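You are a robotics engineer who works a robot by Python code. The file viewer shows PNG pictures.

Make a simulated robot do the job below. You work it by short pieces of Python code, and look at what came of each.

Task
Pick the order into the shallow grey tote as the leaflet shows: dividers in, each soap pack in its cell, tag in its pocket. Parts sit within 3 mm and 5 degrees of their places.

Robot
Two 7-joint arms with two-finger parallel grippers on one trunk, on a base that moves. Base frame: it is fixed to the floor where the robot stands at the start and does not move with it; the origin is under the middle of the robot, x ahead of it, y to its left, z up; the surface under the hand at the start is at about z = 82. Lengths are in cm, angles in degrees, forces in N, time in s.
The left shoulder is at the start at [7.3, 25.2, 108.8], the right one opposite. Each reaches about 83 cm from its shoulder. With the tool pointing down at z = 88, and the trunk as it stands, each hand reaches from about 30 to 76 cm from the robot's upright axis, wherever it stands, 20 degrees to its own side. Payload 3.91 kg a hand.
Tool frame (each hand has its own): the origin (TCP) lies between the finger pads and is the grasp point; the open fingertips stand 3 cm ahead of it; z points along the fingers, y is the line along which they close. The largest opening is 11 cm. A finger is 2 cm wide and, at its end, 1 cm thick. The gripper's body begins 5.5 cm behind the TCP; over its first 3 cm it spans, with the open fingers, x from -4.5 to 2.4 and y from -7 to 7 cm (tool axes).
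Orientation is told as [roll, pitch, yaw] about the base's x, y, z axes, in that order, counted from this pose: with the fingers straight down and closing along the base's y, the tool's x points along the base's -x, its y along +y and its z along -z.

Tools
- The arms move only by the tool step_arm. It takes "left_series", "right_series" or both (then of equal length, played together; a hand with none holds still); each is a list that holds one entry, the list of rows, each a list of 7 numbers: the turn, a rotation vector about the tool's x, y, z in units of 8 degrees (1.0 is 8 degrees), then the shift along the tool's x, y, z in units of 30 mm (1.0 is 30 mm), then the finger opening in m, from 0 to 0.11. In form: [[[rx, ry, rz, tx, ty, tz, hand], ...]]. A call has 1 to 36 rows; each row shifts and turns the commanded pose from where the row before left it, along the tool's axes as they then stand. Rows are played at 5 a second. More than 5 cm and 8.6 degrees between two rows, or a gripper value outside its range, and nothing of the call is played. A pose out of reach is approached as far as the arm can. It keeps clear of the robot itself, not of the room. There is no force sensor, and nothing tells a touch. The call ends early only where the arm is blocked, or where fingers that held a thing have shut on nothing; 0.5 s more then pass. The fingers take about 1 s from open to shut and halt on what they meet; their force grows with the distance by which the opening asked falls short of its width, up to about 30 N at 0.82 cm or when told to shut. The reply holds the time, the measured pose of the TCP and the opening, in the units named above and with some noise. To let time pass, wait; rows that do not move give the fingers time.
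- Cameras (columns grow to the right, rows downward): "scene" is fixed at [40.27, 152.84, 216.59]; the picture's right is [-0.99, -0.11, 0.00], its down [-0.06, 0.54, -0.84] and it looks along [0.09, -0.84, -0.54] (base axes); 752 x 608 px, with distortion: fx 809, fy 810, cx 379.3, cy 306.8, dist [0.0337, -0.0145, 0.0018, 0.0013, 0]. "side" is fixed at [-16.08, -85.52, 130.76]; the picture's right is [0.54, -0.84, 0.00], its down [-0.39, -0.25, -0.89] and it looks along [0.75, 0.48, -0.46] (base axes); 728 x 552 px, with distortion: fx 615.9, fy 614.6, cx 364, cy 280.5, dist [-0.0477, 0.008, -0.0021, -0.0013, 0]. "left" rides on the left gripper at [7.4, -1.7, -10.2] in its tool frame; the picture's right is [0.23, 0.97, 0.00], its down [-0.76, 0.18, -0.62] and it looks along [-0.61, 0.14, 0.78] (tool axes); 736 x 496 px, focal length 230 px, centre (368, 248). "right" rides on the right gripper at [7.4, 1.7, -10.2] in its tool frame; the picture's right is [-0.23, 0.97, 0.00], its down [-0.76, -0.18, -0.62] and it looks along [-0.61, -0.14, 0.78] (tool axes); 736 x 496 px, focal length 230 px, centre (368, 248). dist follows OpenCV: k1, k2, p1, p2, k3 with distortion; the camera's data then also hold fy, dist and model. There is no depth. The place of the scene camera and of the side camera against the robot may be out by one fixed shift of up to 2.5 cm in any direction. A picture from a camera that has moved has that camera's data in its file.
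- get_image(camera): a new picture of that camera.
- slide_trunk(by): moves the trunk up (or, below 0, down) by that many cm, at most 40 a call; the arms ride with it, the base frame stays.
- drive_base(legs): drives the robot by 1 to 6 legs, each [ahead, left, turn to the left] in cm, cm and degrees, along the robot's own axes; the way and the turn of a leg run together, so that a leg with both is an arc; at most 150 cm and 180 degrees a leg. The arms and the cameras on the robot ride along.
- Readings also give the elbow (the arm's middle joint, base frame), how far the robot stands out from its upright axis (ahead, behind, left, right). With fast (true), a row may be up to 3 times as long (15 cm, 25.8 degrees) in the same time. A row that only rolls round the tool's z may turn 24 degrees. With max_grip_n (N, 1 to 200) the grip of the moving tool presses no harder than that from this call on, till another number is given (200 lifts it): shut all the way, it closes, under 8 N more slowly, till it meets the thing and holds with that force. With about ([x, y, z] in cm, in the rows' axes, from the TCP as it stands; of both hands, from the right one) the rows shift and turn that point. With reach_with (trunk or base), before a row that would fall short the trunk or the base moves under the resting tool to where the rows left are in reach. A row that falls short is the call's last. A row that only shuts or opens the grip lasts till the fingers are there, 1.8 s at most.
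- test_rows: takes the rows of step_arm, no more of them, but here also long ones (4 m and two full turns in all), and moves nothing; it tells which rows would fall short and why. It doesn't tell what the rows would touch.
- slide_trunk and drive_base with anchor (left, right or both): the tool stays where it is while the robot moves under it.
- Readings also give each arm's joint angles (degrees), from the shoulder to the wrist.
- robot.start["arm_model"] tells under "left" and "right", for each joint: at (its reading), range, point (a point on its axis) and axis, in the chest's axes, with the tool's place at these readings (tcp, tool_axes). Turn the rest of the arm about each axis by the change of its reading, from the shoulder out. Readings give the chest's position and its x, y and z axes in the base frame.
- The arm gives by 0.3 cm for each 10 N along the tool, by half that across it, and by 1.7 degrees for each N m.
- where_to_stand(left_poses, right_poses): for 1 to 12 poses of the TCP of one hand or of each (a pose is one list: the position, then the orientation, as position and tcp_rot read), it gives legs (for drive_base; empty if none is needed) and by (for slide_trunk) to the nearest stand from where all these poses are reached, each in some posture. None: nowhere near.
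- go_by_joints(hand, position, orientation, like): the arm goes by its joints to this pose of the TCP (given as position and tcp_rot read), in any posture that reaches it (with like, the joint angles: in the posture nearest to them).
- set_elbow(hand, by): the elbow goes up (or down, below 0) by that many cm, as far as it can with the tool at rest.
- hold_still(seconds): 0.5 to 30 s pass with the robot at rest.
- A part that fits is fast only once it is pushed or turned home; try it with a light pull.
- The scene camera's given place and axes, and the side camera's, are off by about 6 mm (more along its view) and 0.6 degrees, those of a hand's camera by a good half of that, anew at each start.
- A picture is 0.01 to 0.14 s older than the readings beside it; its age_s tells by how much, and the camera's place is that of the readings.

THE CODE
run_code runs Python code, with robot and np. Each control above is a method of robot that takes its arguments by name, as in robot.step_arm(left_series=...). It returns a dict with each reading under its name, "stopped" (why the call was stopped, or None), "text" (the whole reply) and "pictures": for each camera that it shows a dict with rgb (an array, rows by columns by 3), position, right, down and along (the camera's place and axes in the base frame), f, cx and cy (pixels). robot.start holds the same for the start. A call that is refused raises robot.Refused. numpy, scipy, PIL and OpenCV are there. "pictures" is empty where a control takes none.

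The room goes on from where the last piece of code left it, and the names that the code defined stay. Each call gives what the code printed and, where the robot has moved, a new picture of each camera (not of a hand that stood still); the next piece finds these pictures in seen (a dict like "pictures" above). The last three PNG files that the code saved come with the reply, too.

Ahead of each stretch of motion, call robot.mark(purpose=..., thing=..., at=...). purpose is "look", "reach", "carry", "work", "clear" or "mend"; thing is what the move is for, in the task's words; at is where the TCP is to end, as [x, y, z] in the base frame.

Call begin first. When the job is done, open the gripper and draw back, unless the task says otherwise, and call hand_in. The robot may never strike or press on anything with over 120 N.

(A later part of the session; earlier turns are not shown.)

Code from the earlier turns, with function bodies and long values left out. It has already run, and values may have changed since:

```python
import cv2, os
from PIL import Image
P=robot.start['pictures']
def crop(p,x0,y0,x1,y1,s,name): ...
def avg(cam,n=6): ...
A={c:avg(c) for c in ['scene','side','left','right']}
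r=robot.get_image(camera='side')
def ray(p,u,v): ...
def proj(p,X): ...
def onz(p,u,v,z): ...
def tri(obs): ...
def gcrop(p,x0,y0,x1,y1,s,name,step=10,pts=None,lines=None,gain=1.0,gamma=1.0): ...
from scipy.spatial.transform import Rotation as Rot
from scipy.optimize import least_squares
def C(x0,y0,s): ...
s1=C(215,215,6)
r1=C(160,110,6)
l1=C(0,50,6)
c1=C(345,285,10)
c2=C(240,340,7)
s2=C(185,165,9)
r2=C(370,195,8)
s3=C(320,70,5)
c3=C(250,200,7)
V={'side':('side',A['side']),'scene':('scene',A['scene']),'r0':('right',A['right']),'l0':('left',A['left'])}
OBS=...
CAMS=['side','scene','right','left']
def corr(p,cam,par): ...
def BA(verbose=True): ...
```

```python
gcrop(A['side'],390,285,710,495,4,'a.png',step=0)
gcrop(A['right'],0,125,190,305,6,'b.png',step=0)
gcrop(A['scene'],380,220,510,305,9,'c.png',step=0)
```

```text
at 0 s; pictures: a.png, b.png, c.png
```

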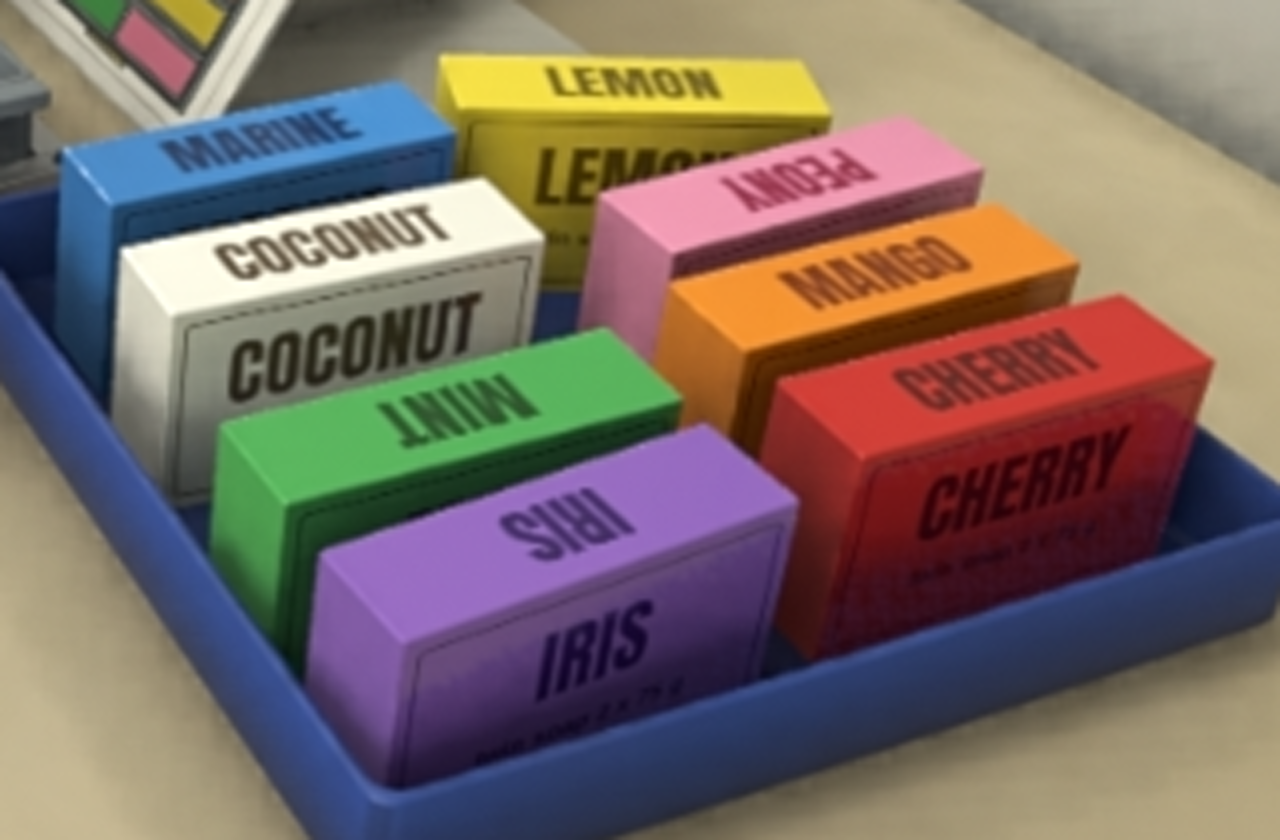

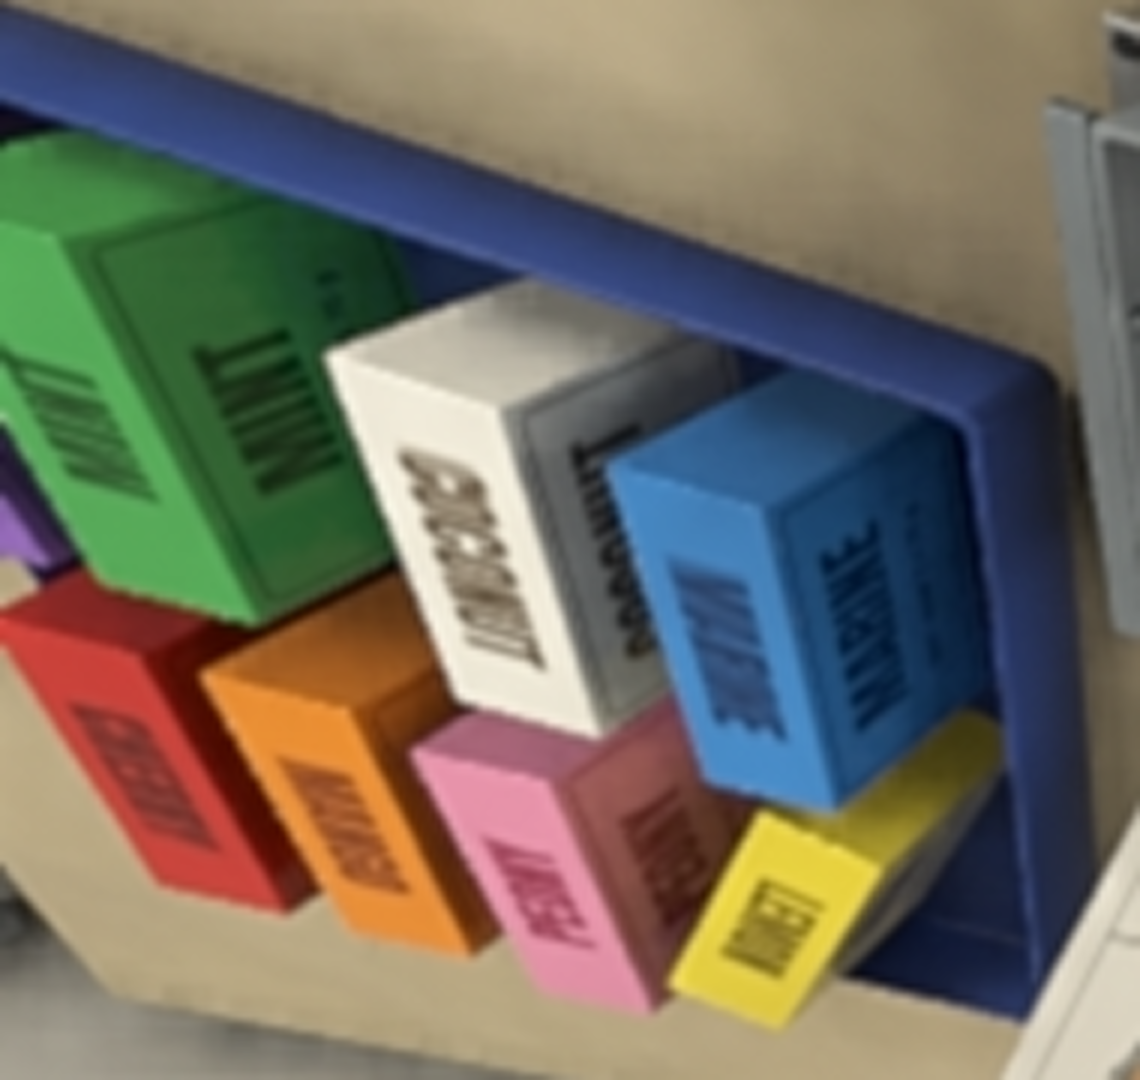

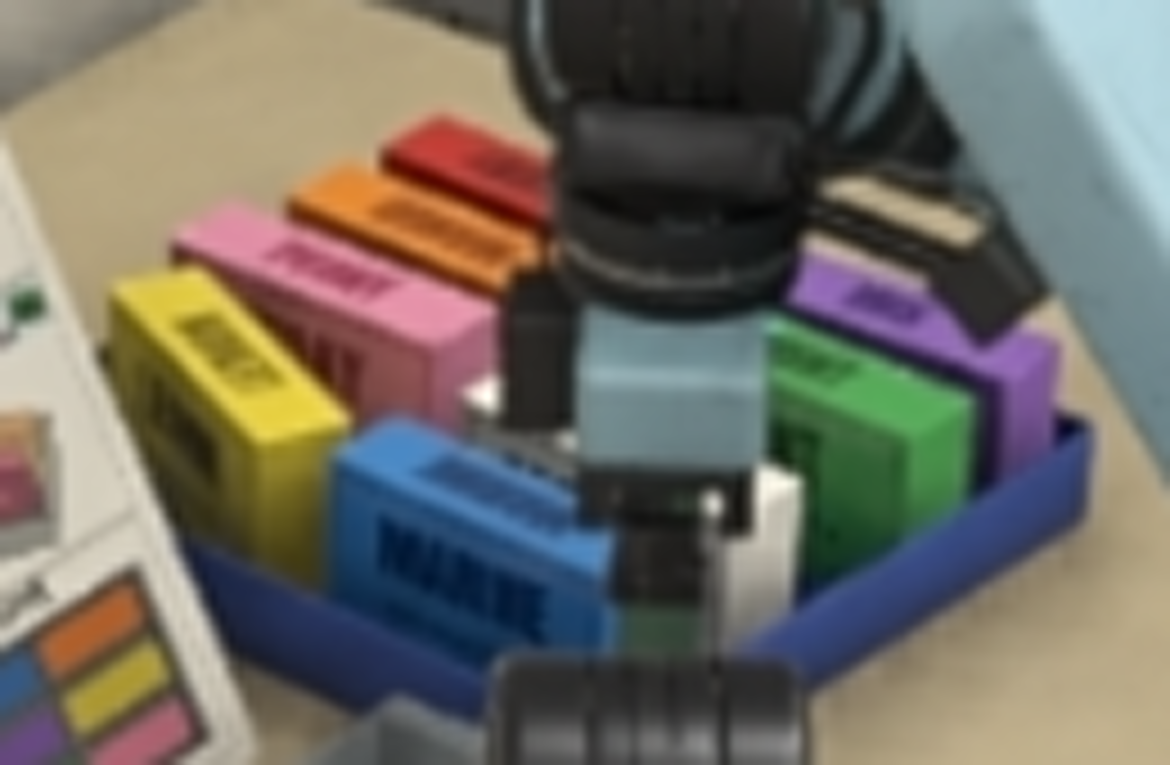

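```python
s4=C(390,285,4); r4=C(0,125,6); c4=C(380,220,9)
PS={'blue':[(63,148),(397,80),(456,130),(112,205)],'white':[(121,247),(483,177),(544,236),(174,316)],'green':[(219,421),(607,327),(683,397),(287,503)],
'purple':[(322,550),(706,421),(798,498),(405,644)],'yellow':[(440,55),(802,60),(831,113),(456,110)],'pink':[(599,192),(903,116),(984,167),(672,251)],
'orange':[(671,284),(995,202),(1079,262),(747,353)],'red':[(778,378),(1122,293),(1215,360),(862,459)]}
CN=['NL','FL','FR','NR']
PR={'blue':[(766,511),(835,811),(706,780),(607,466)],'white':[(499,409),(599,738),(456,698),(326,355)],'green':[(55,236),(255,627),(100,582),None],
'yellow':[(880,866),(780,1028),(668,985),(760,812)],'pink':[(553,783),(652,1014),(537,988),(412,750)],'orange':[(350,708),(470,955),(345,930),(201,675)],'red':[(143,655),(285,913),(160,885),None]}
PC={'yellow':[(262,445),(108,287),(192,265),(350,420)],'pink':[(432,345),(170,243),(232,202),None],'orange':[None,(288,200),(348,162),None],'red':[None,(381,152),(440,114),None],'blue':[None,(333,457),(400,417),None],'green':[(912,433),None,None,(975,395)]}
for k in PS:
    for i in range(4):
        o={'side':s4(*PS[k][i])}
        if k in PR and PR[k][i]: o['r0']=r4(*PR[k][i])
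        if k in PC and PC[k][i]: o['scene']=c4(*PC[k][i])
        if len(o)>1: OBS[k+CN[i]]=o
OBS['TgL'].pop('r0')
cp,X=BA(False); print(cp)
TH=-33.6
def RZ(d): return Rot.from_euler('z',d,degrees=True).as_matrix()
RT=RZ(TH)
T=lambda x:np.array(x,float)@RT      # base->table
B=lambda x:np.array(x,float)@RT.T    # table->base
for k in X: print(k,T(X[k]))
def cc(p,cam): return corr(p,cam,cp[CAMS.index(cam)])
zt=np.mean([X[k][2] for k in X if k[:-2] in PS]); print(zt)
S=cc(A['side'],'side')
for k in PS:
    q=np.array([T(onz(S,*s4(*uv),zt)) for uv in PS[k]])
    L=(q[1]-q[0]+q[2]-q[3])/2; Wd=(q[0]-q[3]+q[1]-q[2])/2
    print(k,q.mean(0),np.linalg.norm(L).round(2),np.linalg.norm(Wd).round(2),np.degrees(np.arctan2(L[1],L[0])).round(1),q[:,:2].round(1).tolist())
for uv in [(141,197),(265,551)]: print(T(onz(S,*uv,82.4)))
```

```text
[[ 0.79  0.93  0.07 -0.06  0.14 -0.05]
 [-0.96  0.79 -0.56 -0.09  0.24  0.18]
 [ 0.09 -0.33  0.09  0.25  0.22 -0.02]
 [-0.17  0.28 -0.17 -0.13 -0.18 -0.32]]
sNR [ 51.92 -14.77  84.33]
sNL [51.89 14.28 84.42]
sFL [70.16 14.18 84.26]
tNR [ 52.92 -13.78  87.35]
tNL [52.87 13.36 87.48]
tFL [68.91 13.4  87.48]
tFR [ 69.   -13.77  87.46]
D1R [68.01 25.8  87.13]
D1L [68.01 52.41 87.12]
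D2R [63.   25.81 87.06]
D2L [62.97 52.4  87.15]
D3R [57.94 31.34 87.08]
D3L [57.92 47.   87.1 ]
D1Rb [68.06 25.88 82.81]
D2Rb [63.02 25.8  82.75]
TgR [52.99 35.66 88.39]
TgL [52.91 42.66 88.47]
rkS [60.22 31.63 83.  ]
lfTL [ 90.18  27.3  108.96]
lfTR [ 90.28 -15.   108.88]
lfBL [75.05 27.11 82.92]
lfBR [ 75.13 -15.13  82.83]
blueNL [ 66.08 -22.12  89.79]
blueFL [ 78.11 -22.79  89.84]
blueFR [ 77.96 -26.33  89.88]
blueNR [ 65.9  -25.74  89.84]
whiteNL [ 65.01 -27.91  89.83]
whiteFL [ 77.13 -28.98  89.85]
whiteFR [ 76.78 -32.53  89.89]
whiteNR [ 64.76 -31.55  89.79]
greenNL [ 63.38 -36.37  89.87]
greenFL [ 75.61 -37.03  89.87]
greenFR [ 75.38 -40.53  89.86]
greenNR [ 63.19 -40.1   89.99]
yellowNL [ 80.43 -21.92  89.83]
yellowFL [ 91.44 -27.19  89.83]
yellowFR [ 89.9  -30.32  89.85]
yellowNR [ 78.92 -25.08  89.8 ]
pinkNL [ 79.96 -31.07  89.78]
pinkFL [ 91.96 -31.39  89.81]
pinkFR [ 91.9  -34.93  89.84]
pinkNR [ 79.81 -34.68  89.84]
orangeNL [ 78.7  -35.97  89.74]
orangeFL [ 90.67 -36.6   89.81]
orangeFR [ 90.47 -40.11  89.85]
orangeNR [ 78.49 -39.53  89.76]
redNL [ 78.37 -40.86  89.78]
redFL [ 90.35 -41.81  89.8 ]
redFR [ 90.2  -45.26  89.77]
89.82950520755759
blue [ 72.03 -24.23  89.83] 12.15 3.53 -2.5 [[66.0, -22.2], [78.1, -22.8], [78.0, -26.2], [65.9, -25.8]]
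white [ 70.93 -30.23  89.83] 12.15 3.62 -4.6 [[65.0, -27.9], [77.1, -29.0], [76.8, -32.5], [64.7, -31.6]]
green [ 69.44 -38.44  89.83] 12.15 3.56 -3.0 [[63.4, -36.3], [75.6, -37.0], [75.4, -40.5], [63.3, -39.9]]
purple [ 69.21 -43.51  89.83] 12.17 3.59 1.4 [[63.1, -41.8], [75.3, -41.6], [75.3, -45.1], [63.1, -45.5]]
yellow [ 85.15 -26.14  89.83] 12.22 3.62 -25.1 [[80.5, -21.9], [91.5, -27.2], [89.9, -30.3], [78.8, -25.2]]
pink [ 85.88 -33.04  89.83] 12.08 3.51 -1.2 [[79.9, -31.1], [91.9, -31.4], [91.9, -34.9], [79.8, -34.7]]
orange [ 84.54 -38.09  89.83] 12.08 3.56 -2.4 [[78.6, -36.0], [90.7, -36.6], [90.5, -40.1], [78.4, -39.6]]
red [ 84.19 -43.15  89.83] 12.11 3.6 -4.0 [[78.4, -40.9], [90.3, -41.8], [90.1, -45.3], [77.9, -44.6]]
[41.58 61.95 82.4 ]
[ 41.63 -42.41  82.4 ]
at 0 s; pictures: none, as the robot has not moved
```

```python
AM=robot.start['arm_model']
R0=np.diag([-1.,1,-1])
def Rtool(rpy): return Rot.from_euler('xyz',rpy,degrees=True).as_matrix()@R0
def fk(h,q):
    m=AM[h]; Rm=np.eye(3); t=np.zeros(3); pts=[]
    for i in range(7):
        p=np.array(m['point'][i]); ax=np.array(m['axis'][i]); ax=ax/np.linalg.norm(ax)
        pts.append(Rm@p+t)
        Ri=Rot.from_rotvec(ax*np.radians(q[i]-m['at'][i])).as_matrix()
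        t=t+Rm@(p-Ri@p); Rm=Rm@Ri
    return Rm@np.array(m['tcp'])+t, Rm@np.array(m['tool_axes']).T, pts
CH=np.array(robot.start['chest axes']).T; CP=np.array(robot.start['chest position'])
def ik(h,pos,Rw,q0=None):
    m=AM[h]; rg=np.array(m['range']); mid=rg.mean(1); half=(rg[:,1]-rg[:,0])/2
    pc=CH.T@(pos-CP); Rc=CH.T@Rw
    q0=np.clip(np.array(m['at'] if q0 is None else q0),rg[:,0]+1,rg[:,1]-1)
    def f(q):
        p,Rm,_=fk(h,q)
        return np.r_[p-pc,30*Rot.from_matrix(Rm@Rc.T).as_rotvec(),0.3*((q-mid)/half)**4,0.001*(q-q0)]
    s=least_squares(f,q0,bounds=(rg[:,0],rg[:,1]))
    e=np.linalg.norm(s.fun[:6]); return s.x,e,CH@fk(h,s.x)[2][3]+CP
LP=[('D1',68,37,88,-90),('D3',58,39,88,-90),('tag',53,39,90,-90),('c',61,0,88,0),('cUp',61,0,96,0),('n',58.3,-2,88,-90),('pk',52.5,0,90,-90),('pkUp',52.5,0,98,-90),('pk0',52.5,0,98,0)]
RP=[('or',84.5,-38,90.5,-2),('orUp',84.5,-38,101,-2),('le',85,-26,90.5,-25),('pu',69,-43.5,90.5,1),('FL',66.2,6.5,91,90),('FLu',66.2,6.5,101,90),('NL',55.7,6.5,91,90),('NLu',55.7,6.5,101,90),('NRu',55.7,-7,101,90)]
for st in [(16,-5),(19,-7)]:
    print(st)
    for h,PP in (('left',LP),('right',RP)):
        for n,a,b,z,y in PP:
            q,e,el=ik(h,np.array([a-st[0],b-st[1],z]),Rtool([0,0,y])); print(h,n,q.round(0),round(e,2),el.round(0))
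f=lambda PP:[list(B([a,b,z]))+[0,0,y+TH] for n,a,b,z,y in PP]
print(robot.where_to_stand(left_poses=f(LP),right_poses=f(RP))['text'])
gcrop(A['scene'],400,330,752,608,3,'a.png',step=0,lines=[([20,0,0],[20,0,82]),([0,0,0],[0,0,82]),([20,15,82],[20,-15,82]),([0,15,82],[0,-15,82])])
gcrop(A['side'],0,0,200,150,6,'b.png',step=0)
```

```text
(16, -5)
left D1 [119.  66. -91.  95.  89. -88. -61.] 0.0 [ 24.  54. 108.]
left D3 [110.  83. -82. 115.  88. -88. -58.] 0.0 [ 14.  58. 108.]
left tag [100.  91. -69. 124.  90. -90. -56.] 0.0 [ 10.  59. 109.]
left c [124.  22. -97. 107.  92. -83.  85.] 0.0 [ 39.  35. 111.]
left cUp [133.  22. -94. 106. 102. -88.  83.] 0.0 [ 38.  35. 116.]
left n [125.  20. -97. 110.  91. -83.   0.] 0.0 [ 40.  34. 111.]
left pk [127.  23. -96. 124.  93. -83.  10.] 0.0 [ 39.  36. 112.]
left pkUp [136.  24. -90. 122. 105. -88.   8.] 0.0 [ 38.  36. 117.]
left pk0 [136.  24. -90. 122. 105. -88.  98.] 0.0 [ 38.  36. 117.]
right or [ 123.   28.  -95.   43.  -86.   89. -163.] 0.01 [ 38. -38. 110.]
right orUp [ 133.   24.  -98.   36.  -81.   98. -167.] 0.01 [ 38. -36. 115.]
right le [ 123.   16.  -97.   42.  -84.   88. -129.] 0.0 [ 40. -32. 110.]
right pu [ 124.   61.  -94.   95.  -88.   89. -147.] 0.0 [ 26. -53. 110.]
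right FL [ 126.   -4.  -95.   86.  -90.   83. -172.] 7.15 [ 40. -20. 112.]
right FLu [ 126.   -4.  -78.   84.  -90.  100. -172.] 7.83 [ 40. -20. 113.]
right NL [ 121.   -5.  -89.   93.  -90.   91. -172.] 0.56 [ 40. -19. 109.]
right NLu [ 122.   -8.  -72.   89.  -89.  108. -172.] 0.69 [ 40. -18. 110.]
right NRu [ 115.   13.  -64.  111.  -86.  115. -172.] 0.25 [ 40. -30. 107.]
(19, -7)
left D1 [117.  72. -89. 100.  89. -88. -62.] 0.0 [ 21.  56. 108.]
left D3 [102.  89. -75. 118.  88. -87. -61.] 0.0 [ 11.  58. 108.]
left tag [ 82.  99. -55. 127.  93. -84. -61.] 0.0 [  6.  58. 112.]
left c [124.  27. -98. 115.  91. -83.  89.] 0.0 [ 38.  37. 111.]
left cUp [134.  27. -93. 115. 102. -88.  87.] 0.0 [ 38.  38. 116.]
left n [125.  23. -98. 118.  91. -83.   5.] 0.0 [ 39.  36. 111.]
left pk [128.  26. -96. 131.  93. -83.  14.] 0.0 [ 38.  37. 112.]
left pkUp [136.  27. -88. 129. 106. -88.  12.] 0.0 [ 37.  38. 117.]
left pk0 [136.  27. -89. 129. 106. -88. 102.] 0.0 [ 37.  38. 117.]
right or [ 124.   34.  -96.   59.  -85.   88. -153.] 0.0 [ 36. -41. 110.]
right orUp [ 135.   32.  -99.   55.  -79.   96. -155.] 0.01 [ 36. -40. 116.]
right le [ 125.   21.  -98.   57.  -83.   87. -119.] 0.0 [ 39. -34. 111.]
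right pu [ 124.   64.  -94.  104.  -88.   89. -141.] 0.0 [ 24. -54. 110.]
right FL [ 125.   -7.  -93.   85.  -90.   86. -172.] 5.51 [ 40. -18. 111.]
right FLu [ 126.   -8.  -77.   82.  -90.  102. -172.] 6.08 [ 40. -18. 112.]
right NL [ 126.   -9.  -93.   92.  -85.   86. -169.] 0.01 [ 40. -17. 112.]
right NLu [ 135.   -9.  -84.   89.  -76.   94. -171.] 0.01 [ 39. -17. 117.]
right NRu [ 133.   14.  -82.  113.  -74.   95. -170.] 0.01 [ 39. -31. 116.]
legs: [[15.0, -22.5, 0.0], [0.0, 0.0, -15.0]]
by: 0.0
at 0 s; pictures: scene, side, a.png, b.png
```

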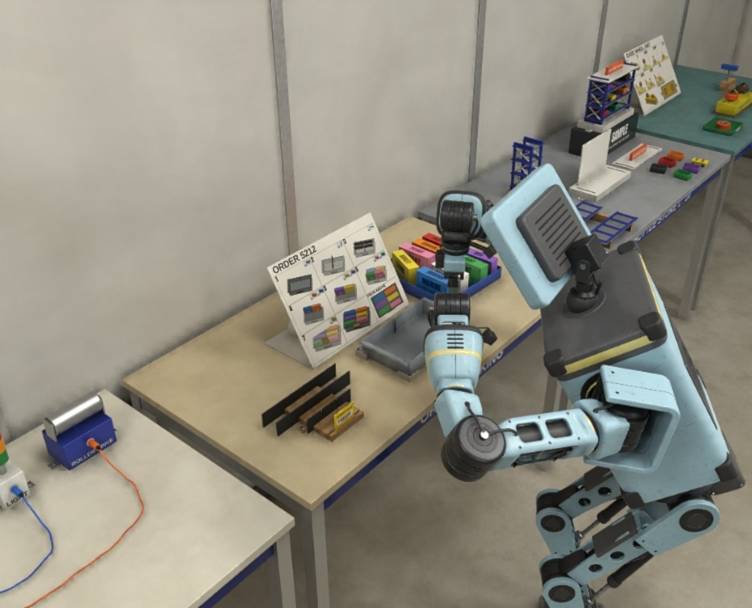

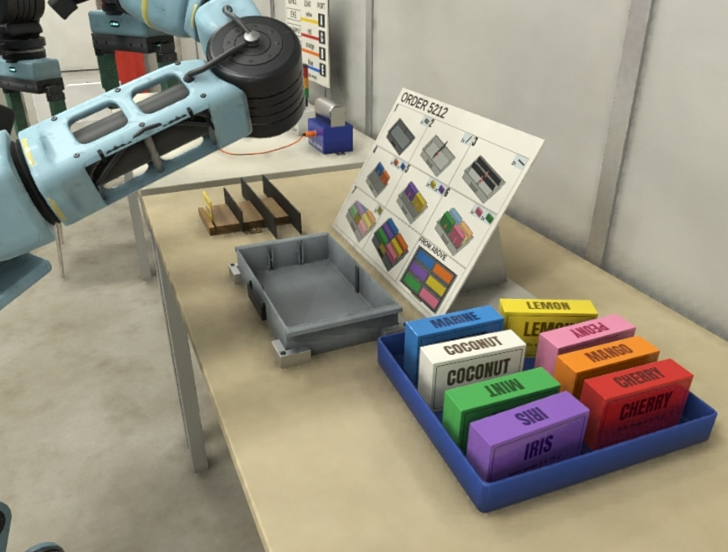

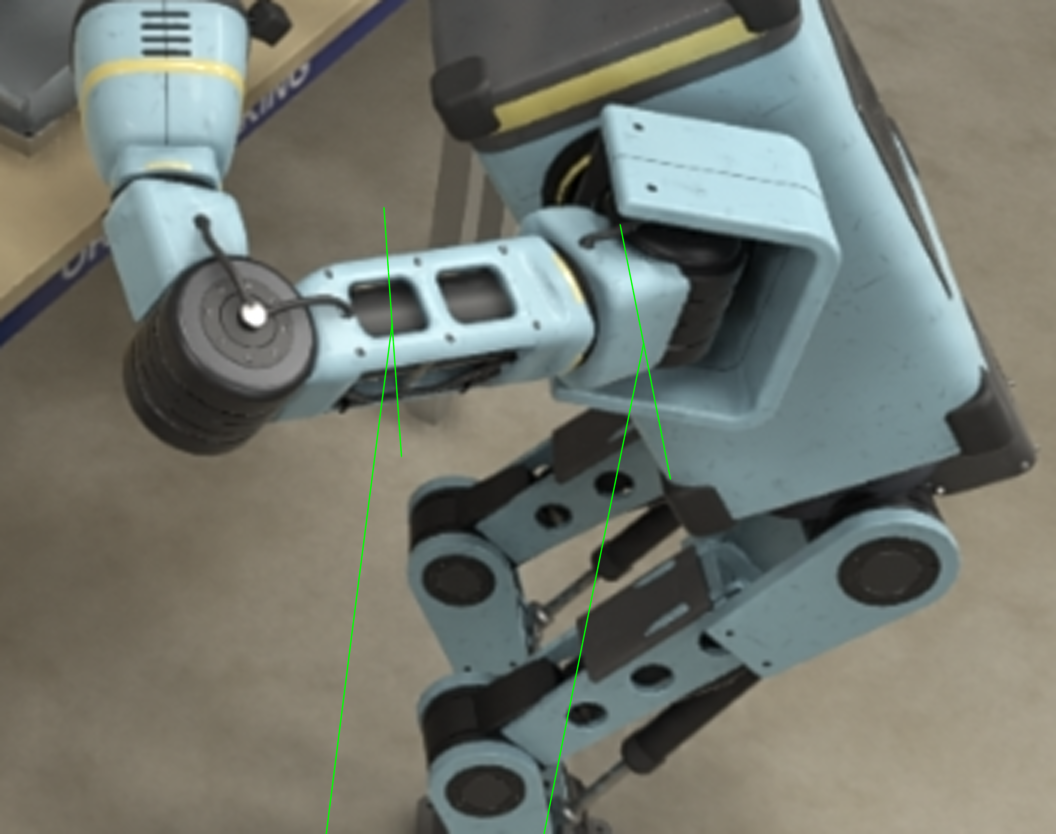

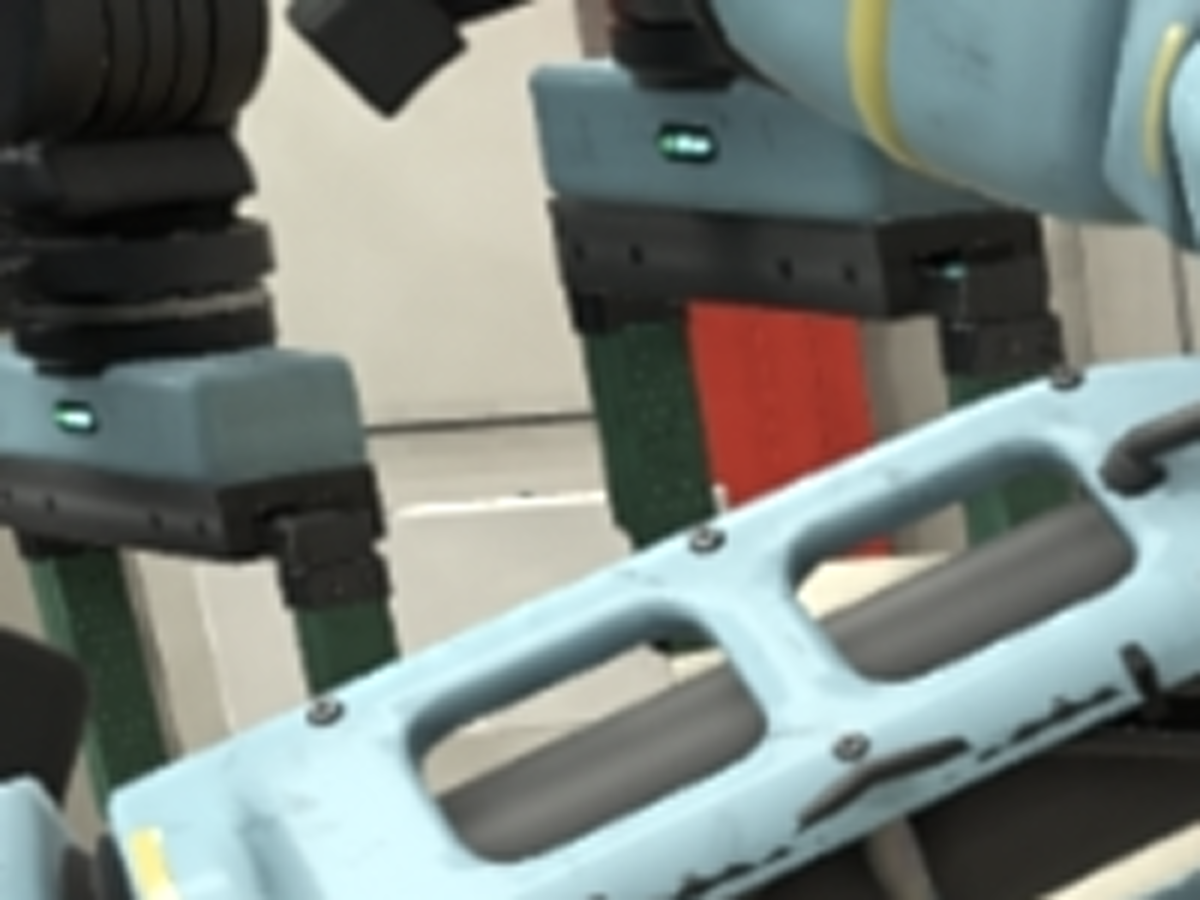

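```python
d=B([18.5,-6.5,0])[:2]; th=np.radians(TH)
Vm=np.array([[np.sin(th),-(1-np.cos(th))],[1-np.cos(th),np.sin(th)]])/th
v=np.linalg.solve(Vm,d); print(d,v)
robot.mark(purpose='reach',thing='short divider',at=list(map(float,B([59.5,7,106.3]))))
r=robot.drive_base(legs=[[float(v[0]),float(v[1]),TH]]); print(r['text']); last=r
print(T(r['left_position']),T(r['right_position']))
```

```text
[ 11.81 -15.65] [ 16.06 -11.74]
time_s: 2.4
left_position: [53.48, -27.2, 106.11]
left_tcp_rot: [0.1, 0.0, -33.5]
left_width: 10.99
left_joint angles: [128.4, 34.5, -68.6, 115.4, 107.8, -110.0, 85.3]
left_elbow: [64.72, -1.21, 113.77]
right_position: [38.47, -49.69, 113.93]
right_tcp_rot: [0.0, 0.1, -33.6]
right_width: 11.01
right_joint angles: [137.7, 31.6, -66.8, 106.6, -64.6, 115.2, -96.1]
right_elbow: [19.14, -68.72, 118.44]
trunk travel left (down, up): [-35.2, 16.2]
robot x, y, heading: [11.6, -15.57, -33.6]
stands out: [46.1, 30.6, 48.9, 47.5]
chest position: [16.42, -18.87, 109.75]
chest axes: [[0.7176, -0.475, -0.5094], [0.5521, 0.8338, 0.0003], [0.4246, -0.2814, 0.8605]]
[ 59.6    6.94 106.11] [ 59.54 -20.1  113.93]
at 2 s; pictures: scene, right, left, side
```

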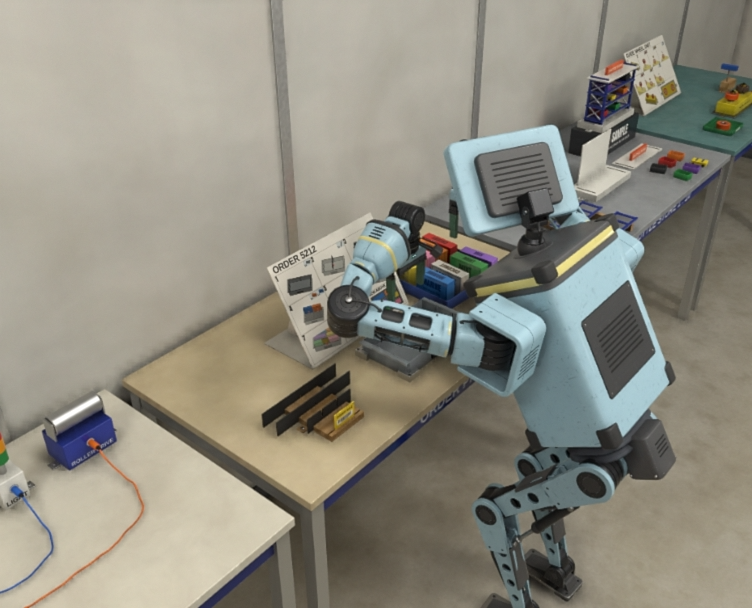

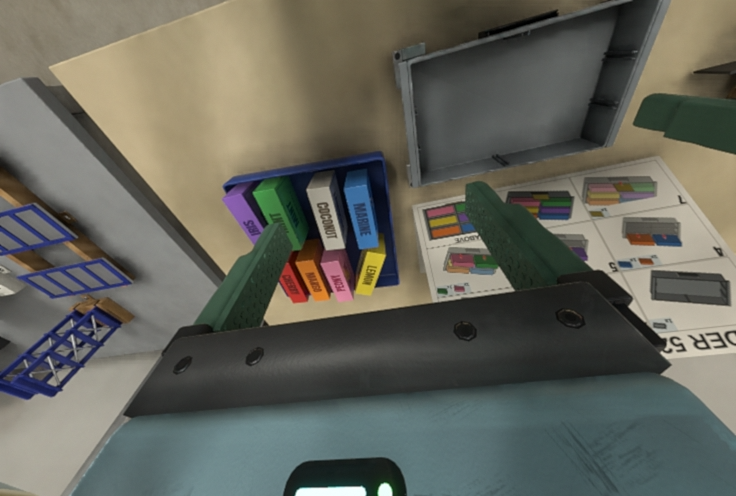

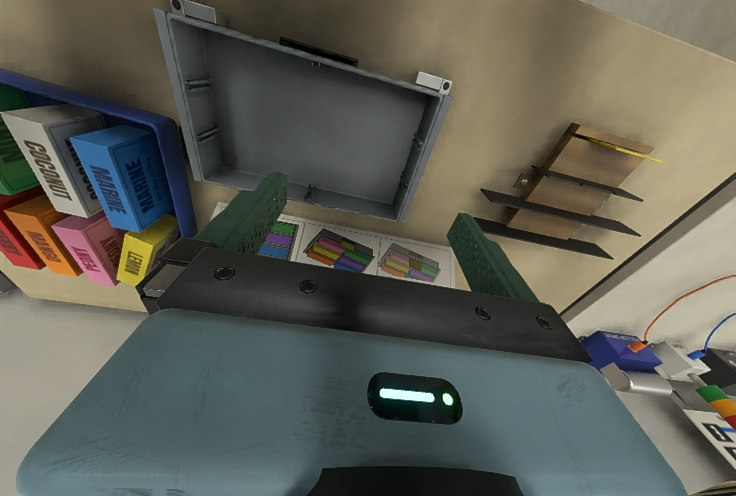

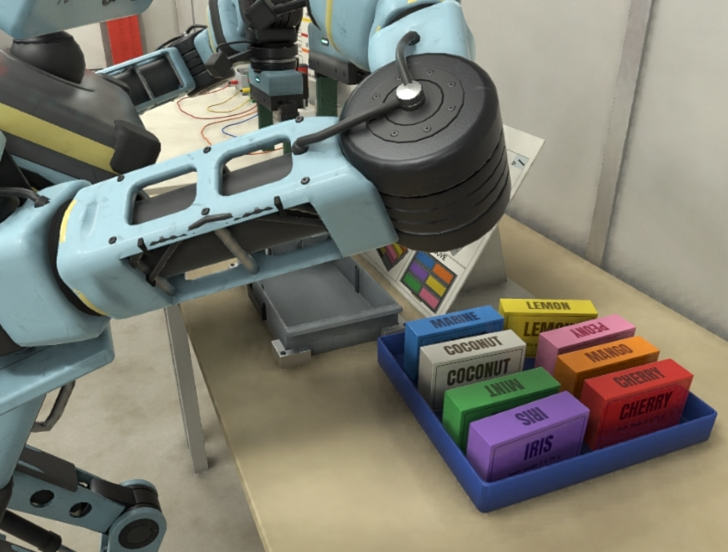

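```python
def avg(cam,n=6):
    ps=[robot.get_image(camera=cam)['pictures'][cam] for i in range(n)]
    p=dict(ps[-1]); fl=np.mean([q['rgb'].astype(np.float32) for q in ps],0)
    p['rgb']=np.clip(fl+.5,0,255).astype(np.uint8); p['float']=fl
    p['sd']=np.std([q['position'] for q in ps],0)
    for k in ['position','right','down','along']: p[k]=np.mean([q[k] for q in ps],0)
    return p
L1=avg('left',8); R1=avg('right',8); print(L1['sd'],L1['position'],R1['sd'])
gcrop(L1,145,0,465,235,4,'a.png',step=0,gamma=.8)
gcrop(R1,385,0,685,200,4,'b.png',step=0,gamma=.8)
gcrop(L1,465,110,675,270,6,'c.png',step=0,gamma=.7)
```

```text
[0. 0. 0.] [ 46.37 -24.55 116.38] [0. 0. 0.]
at 2 s; pictures: a.png, b.png, c.png
```

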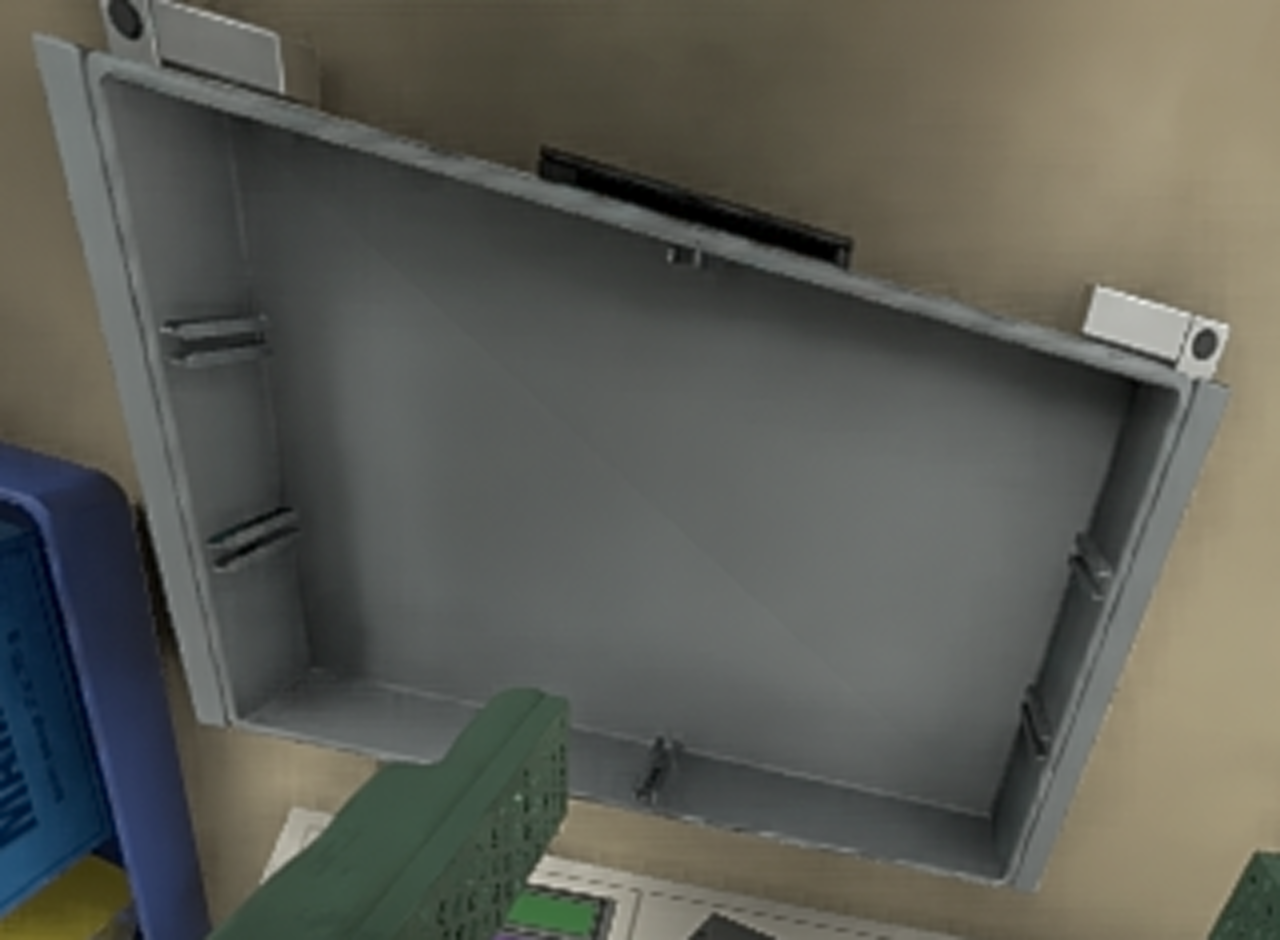

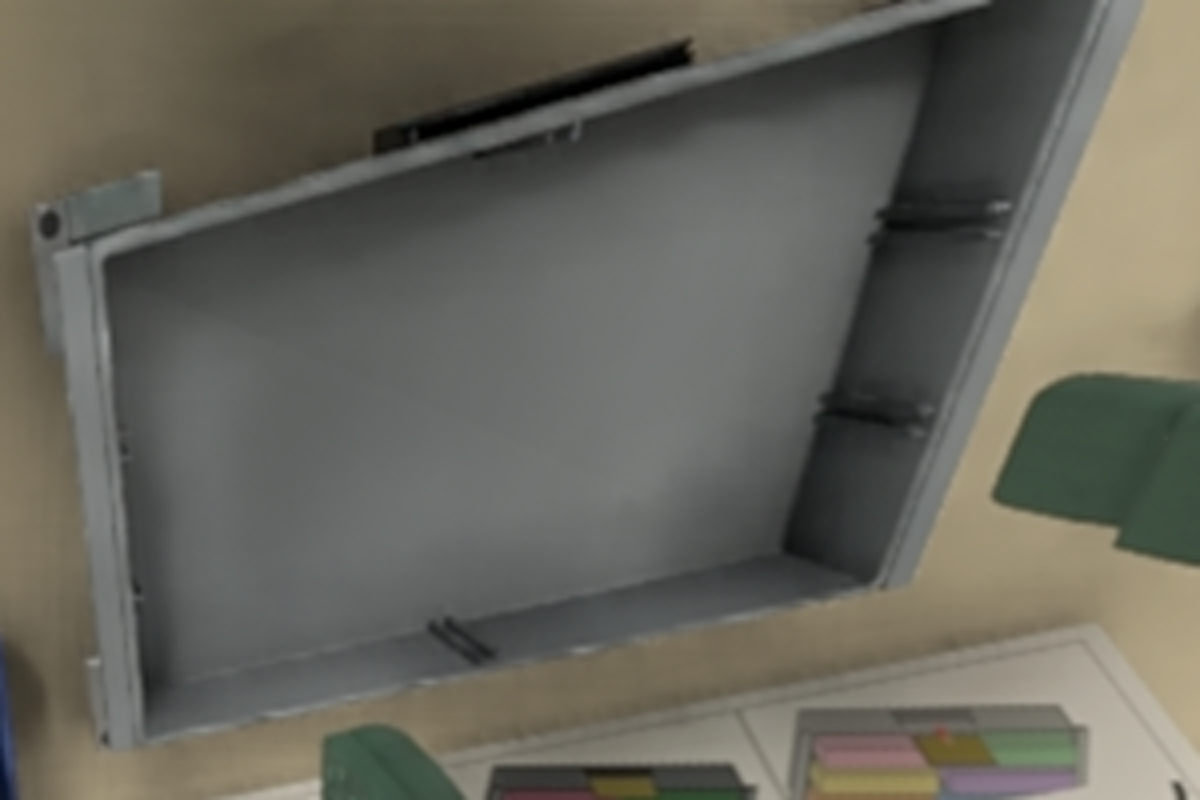

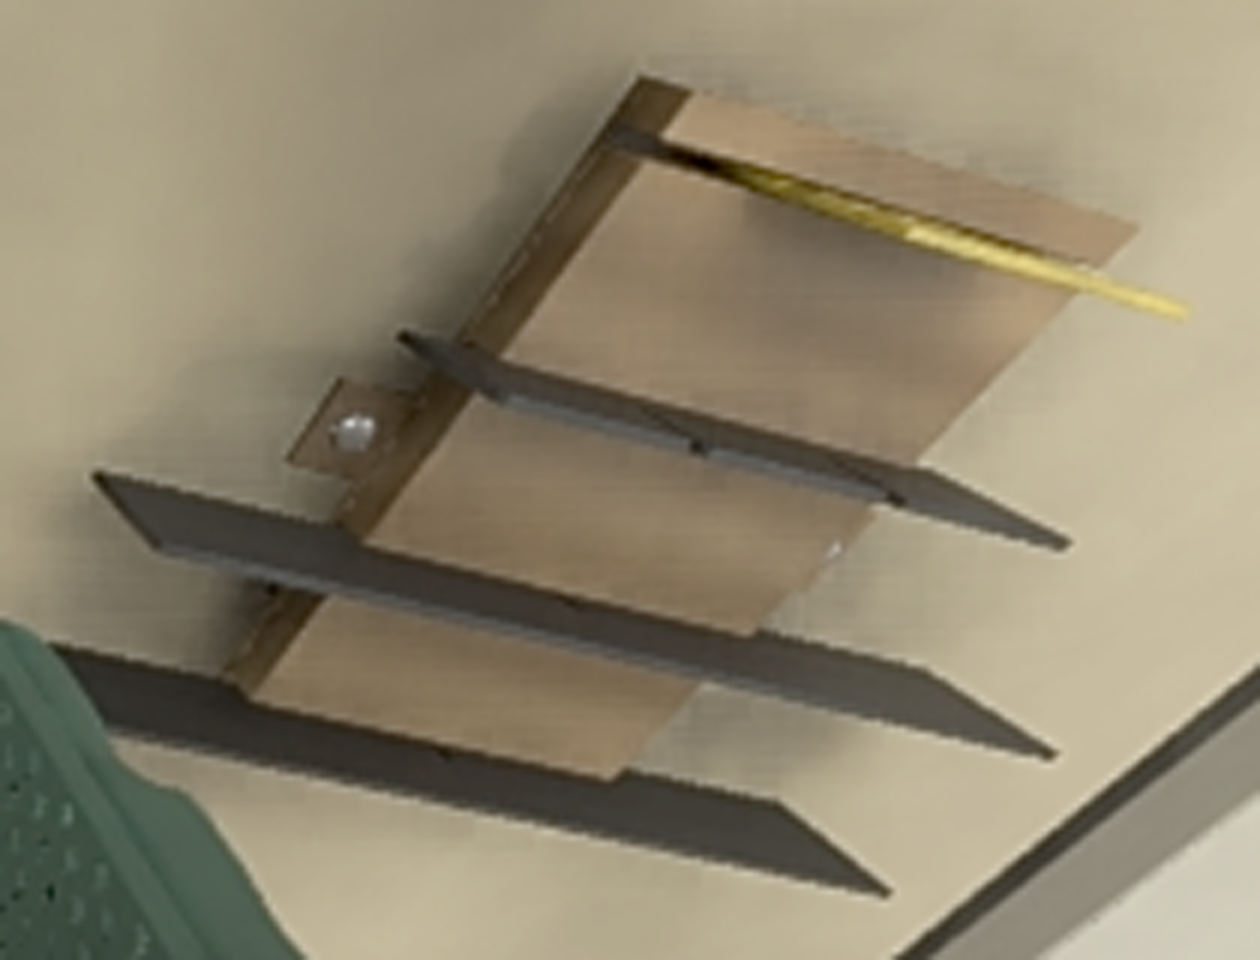

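```python
V['l1']=('left',L1); V['r1']=('right',R1)
la=C(145,0,4); ra=C(385,0,4); lb=C(465,110,6)
OBS['sNR'].update(l1=la(125,17),r1=ra(49,222)); OBS['sNL'].update(l1=la(1204,343))
OBS['tNR'].update(l1=la(96,66),r1=ra(98,251)); OBS['tNL'].update(l1=la(1186,384)); OBS['tFL'].update(l1=la(1007,882),r1=ra(880,586)); OBS['tFR'].update(l1=la(233,721),r1=ra(140,741))
for k,uv in dict(D2R=(158,545),D2L=(1055,756),D1L=(890,894),D3R=(497,397),D3L=(1069,545),D2Rb=(97,475),TgR=(908,232),TgL=(1188,313),rkS=(353,433)).items(): OBS[k]['l1']=lb(*uv)
cp,X=BA(False); print(cp)
for k in list(X)[:18]: print(k,T(X[k]),{v:np.round(proj(cc(V[v][1],V[v][0]),X[k])[0]-uv,1).tolist() for v,uv in OBS[k].items()})
def camR(p):
    U,_,Vt=np.linalg.svd(np.stack([p['right'],p['down'],p['along']],1)); return U@Vt
# nominal camera-in-tool from the start model
HE={}
for h in ('left','right'):
    p,Rm,_=fk(h,AM[h]['at']); U,_,Vt=np.linalg.svd(CH@Rm); Rw=U@Vt; pw=CH@p+CP
    HE[h]=(Rw.T@(P[h]['position']-pw),Rw.T@camR(P[h])); print(h,pw,HE[h][0],np.round(HE[h][1].T,4).tolist())
def tcp_of(p,h):
    Rw=camR(p)@HE[h][1].T; return p['position']-Rw@HE[h][0],Rw
def rpyT(Rw): return Rot.from_matrix(RT.T@Rw@R0).as_euler('xyz',degrees=True)
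def pose(h):
    p,Rw=tcp_of(robot.get_image(camera=h)['pictures'][h],h); return T(p),RT.T@Rw
for h in HE: p,Rm=pose(h); print(h,p,rpyT(RT@Rm),T(last[h+'_position']))
```

```text
[[ 0.68  0.53  0.95 -0.19  0.23 -0.22]
 [-0.42  1.07  1.   -0.01  0.08  0.15]
 [ 0.02 -0.37  0.59  0.06  0.13 -0.19]
 [-0.09  0.55 -0.53 -0.01 -0.08 -0.23]]
sNR [ 52.17 -14.5   84.45] {'side': [-0.3, 0.0], 'r0': [0.1, -0.1], 'l1': [-0.1, -0.1], 'r1': [0.1, 0.3]}
sNL [52.11 14.19 84.46] {'side': [-0.1, 0.2], 'r0': [-0.1, 0.2], 'l0': [0.1, 0.3], 'scene': [0.3, -0.1], 'l1': [-0.1, -0.1]}
sFL [70.22 14.16 84.41] {'l0': [0.1, -0.1], 'scene': [-0.0, -0.2]}
tNR [ 53.16 -13.51  87.48] {'side': [0.2, -0.4], 'r0': [0.2, -0.2], 'l1': [0.2, -0.3], 'r1': [-0.3, 0.3]}
tNL [53.08 13.27 87.54] {'side': [-0.1, 0.5], 'r0': [0.3, -0.3], 'l0': [-0.3, 0.6], 'l1': [-0.0, -0.1]}
tFL [69.07 13.34 87.57] {'side': [-0.1, 0.5], 'r0': [-0.5, 1.0], 'l0': [0.1, 0.0], 'l1': [-0.0, -0.1], 'r1': [0.1, -0.3]}
tFR [ 69.09 -13.57  87.6 ] {'side': [-0.0, 0.2], 'r0': [-0.2, 0.1], 'scene': [0.3, 0.2], 'l1': [0.1, -0.1], 'r1': [0.3, 0.3]}
D1R [68.1  25.65 87.17] {'scene': [0.0, -0.1], 'side': [-0.1, 0.2], 'r0': [0.0, 0.2]}
D1L [68.07 52.04 87.08] {'scene': [0.0, 0.1], 'side': [-0.1, -0.1], 'l1': [-0.1, 0.1]}
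D2R [63.11 25.63 87.08] {'scene': [-0.2, -0.0], 'side': [-0.2, -0.0], 'r0': [-0.2, -0.3], 'l1': [0.0, 0.2]}
D2L [63.08 52.01 87.1 ] {'scene': [-0.0, 0.1], 'side': [-0.1, -0.3], 'r0': [-0.1, -0.2], 'l1': [-0.1, 0.1]}
D3R [58.13 30.98 87.04] {'scene': [-0.0, -0.4], 'side': [0.0, 0.6], 'l1': [0.2, 0.1]}
D3L [58.08 46.63 87.05] {'scene': [0.0, 0.0], 'side': [0.0, 0.0], 'r0': [0.0, -0.0], 'l1': [0.0, 0.1]}
D1Rb [68.17 25.72 82.88] {'scene': [-0.3, -0.4], 'side': [0.1, -0.1], 'r0': [0.1, -0.5]}
D2Rb [63.15 25.72 82.84] {'scene': [-0.4, 0.1], 'side': [-0.1, -0.6], 'r0': [0.3, -0.3], 'l1': [-0.5, -0.2]}
TgR [53.16 35.35 88.37] {'scene': [-0.3, -0.2], 'side': [-0.2, -0.2], 'r0': [-0.1, -0.8], 'l1': [0.0, 0.3]}
TgL [53.12 42.24 88.38] {'scene': [0.3, 0.2], 'side': [0.2, 0.1], 'l1': [0.1, 0.2]}
rkS [60.51 31.48 82.99] {'side': [0.6, -0.1], 'r0': [0.0, 0.1], 'l1': [0.2, -0.4]}
left [ 40.99  13.5  106.25] [  7.31  -1.66 -10.23] [[0.2269, 0.9739, 0.0002], [-0.7617, 0.1776, -0.623], [-0.6068, 0.1412, 0.7822]]
right [ 40.99 -13.49 113.95] [  7.32   1.66 -10.24] [[-0.2272, 0.9738, 0.0013], [-0.7609, -0.1767, -0.6243], [-0.6078, -0.1429, 0.7812]]
left [ 59.52   6.88 106.15] [-0.02  0.02  0.08] [ 59.6    6.94 106.11]
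right [ 59.49 -20.02 113.77] [ 0.11  0.1  -0.04] [ 59.54 -20.1  113.93]
at 2 s; pictures: none, as the robot has not moved
```

```python
def multi(items,name,s,cols,gamma=.7,half=20):
    tiles=[]
    for p,u,v in items:
        gcrop(p,u-half,v-half,u+half,v+half,s,'/tmp/t.png',step=10,gamma=gamma); tiles.append(np.array(Image.open('/tmp/t.png')))
    while len(tiles)%cols: tiles.append(0*tiles[0])
    Image.fromarray(np.vstack([np.hstack(tiles[i:i+cols]) for i in range(0,len(tiles),cols)])).save(name)
multi([(L1,224,273),(L1,308,286),(L1,484,313),(L1,545,323),(R1,182,364),(R1,254,356),(R1,465,330),(R1,570,318)],'a.png',8,4,.5)
multi([(A['left'],255,205),(A['left'],480,250),(A['right'],255,265),(A['right'],500,220)],'b.png',6,2,.6,50)
```

```text
at 2 s; pictures: a.png, t.png, b.png
```

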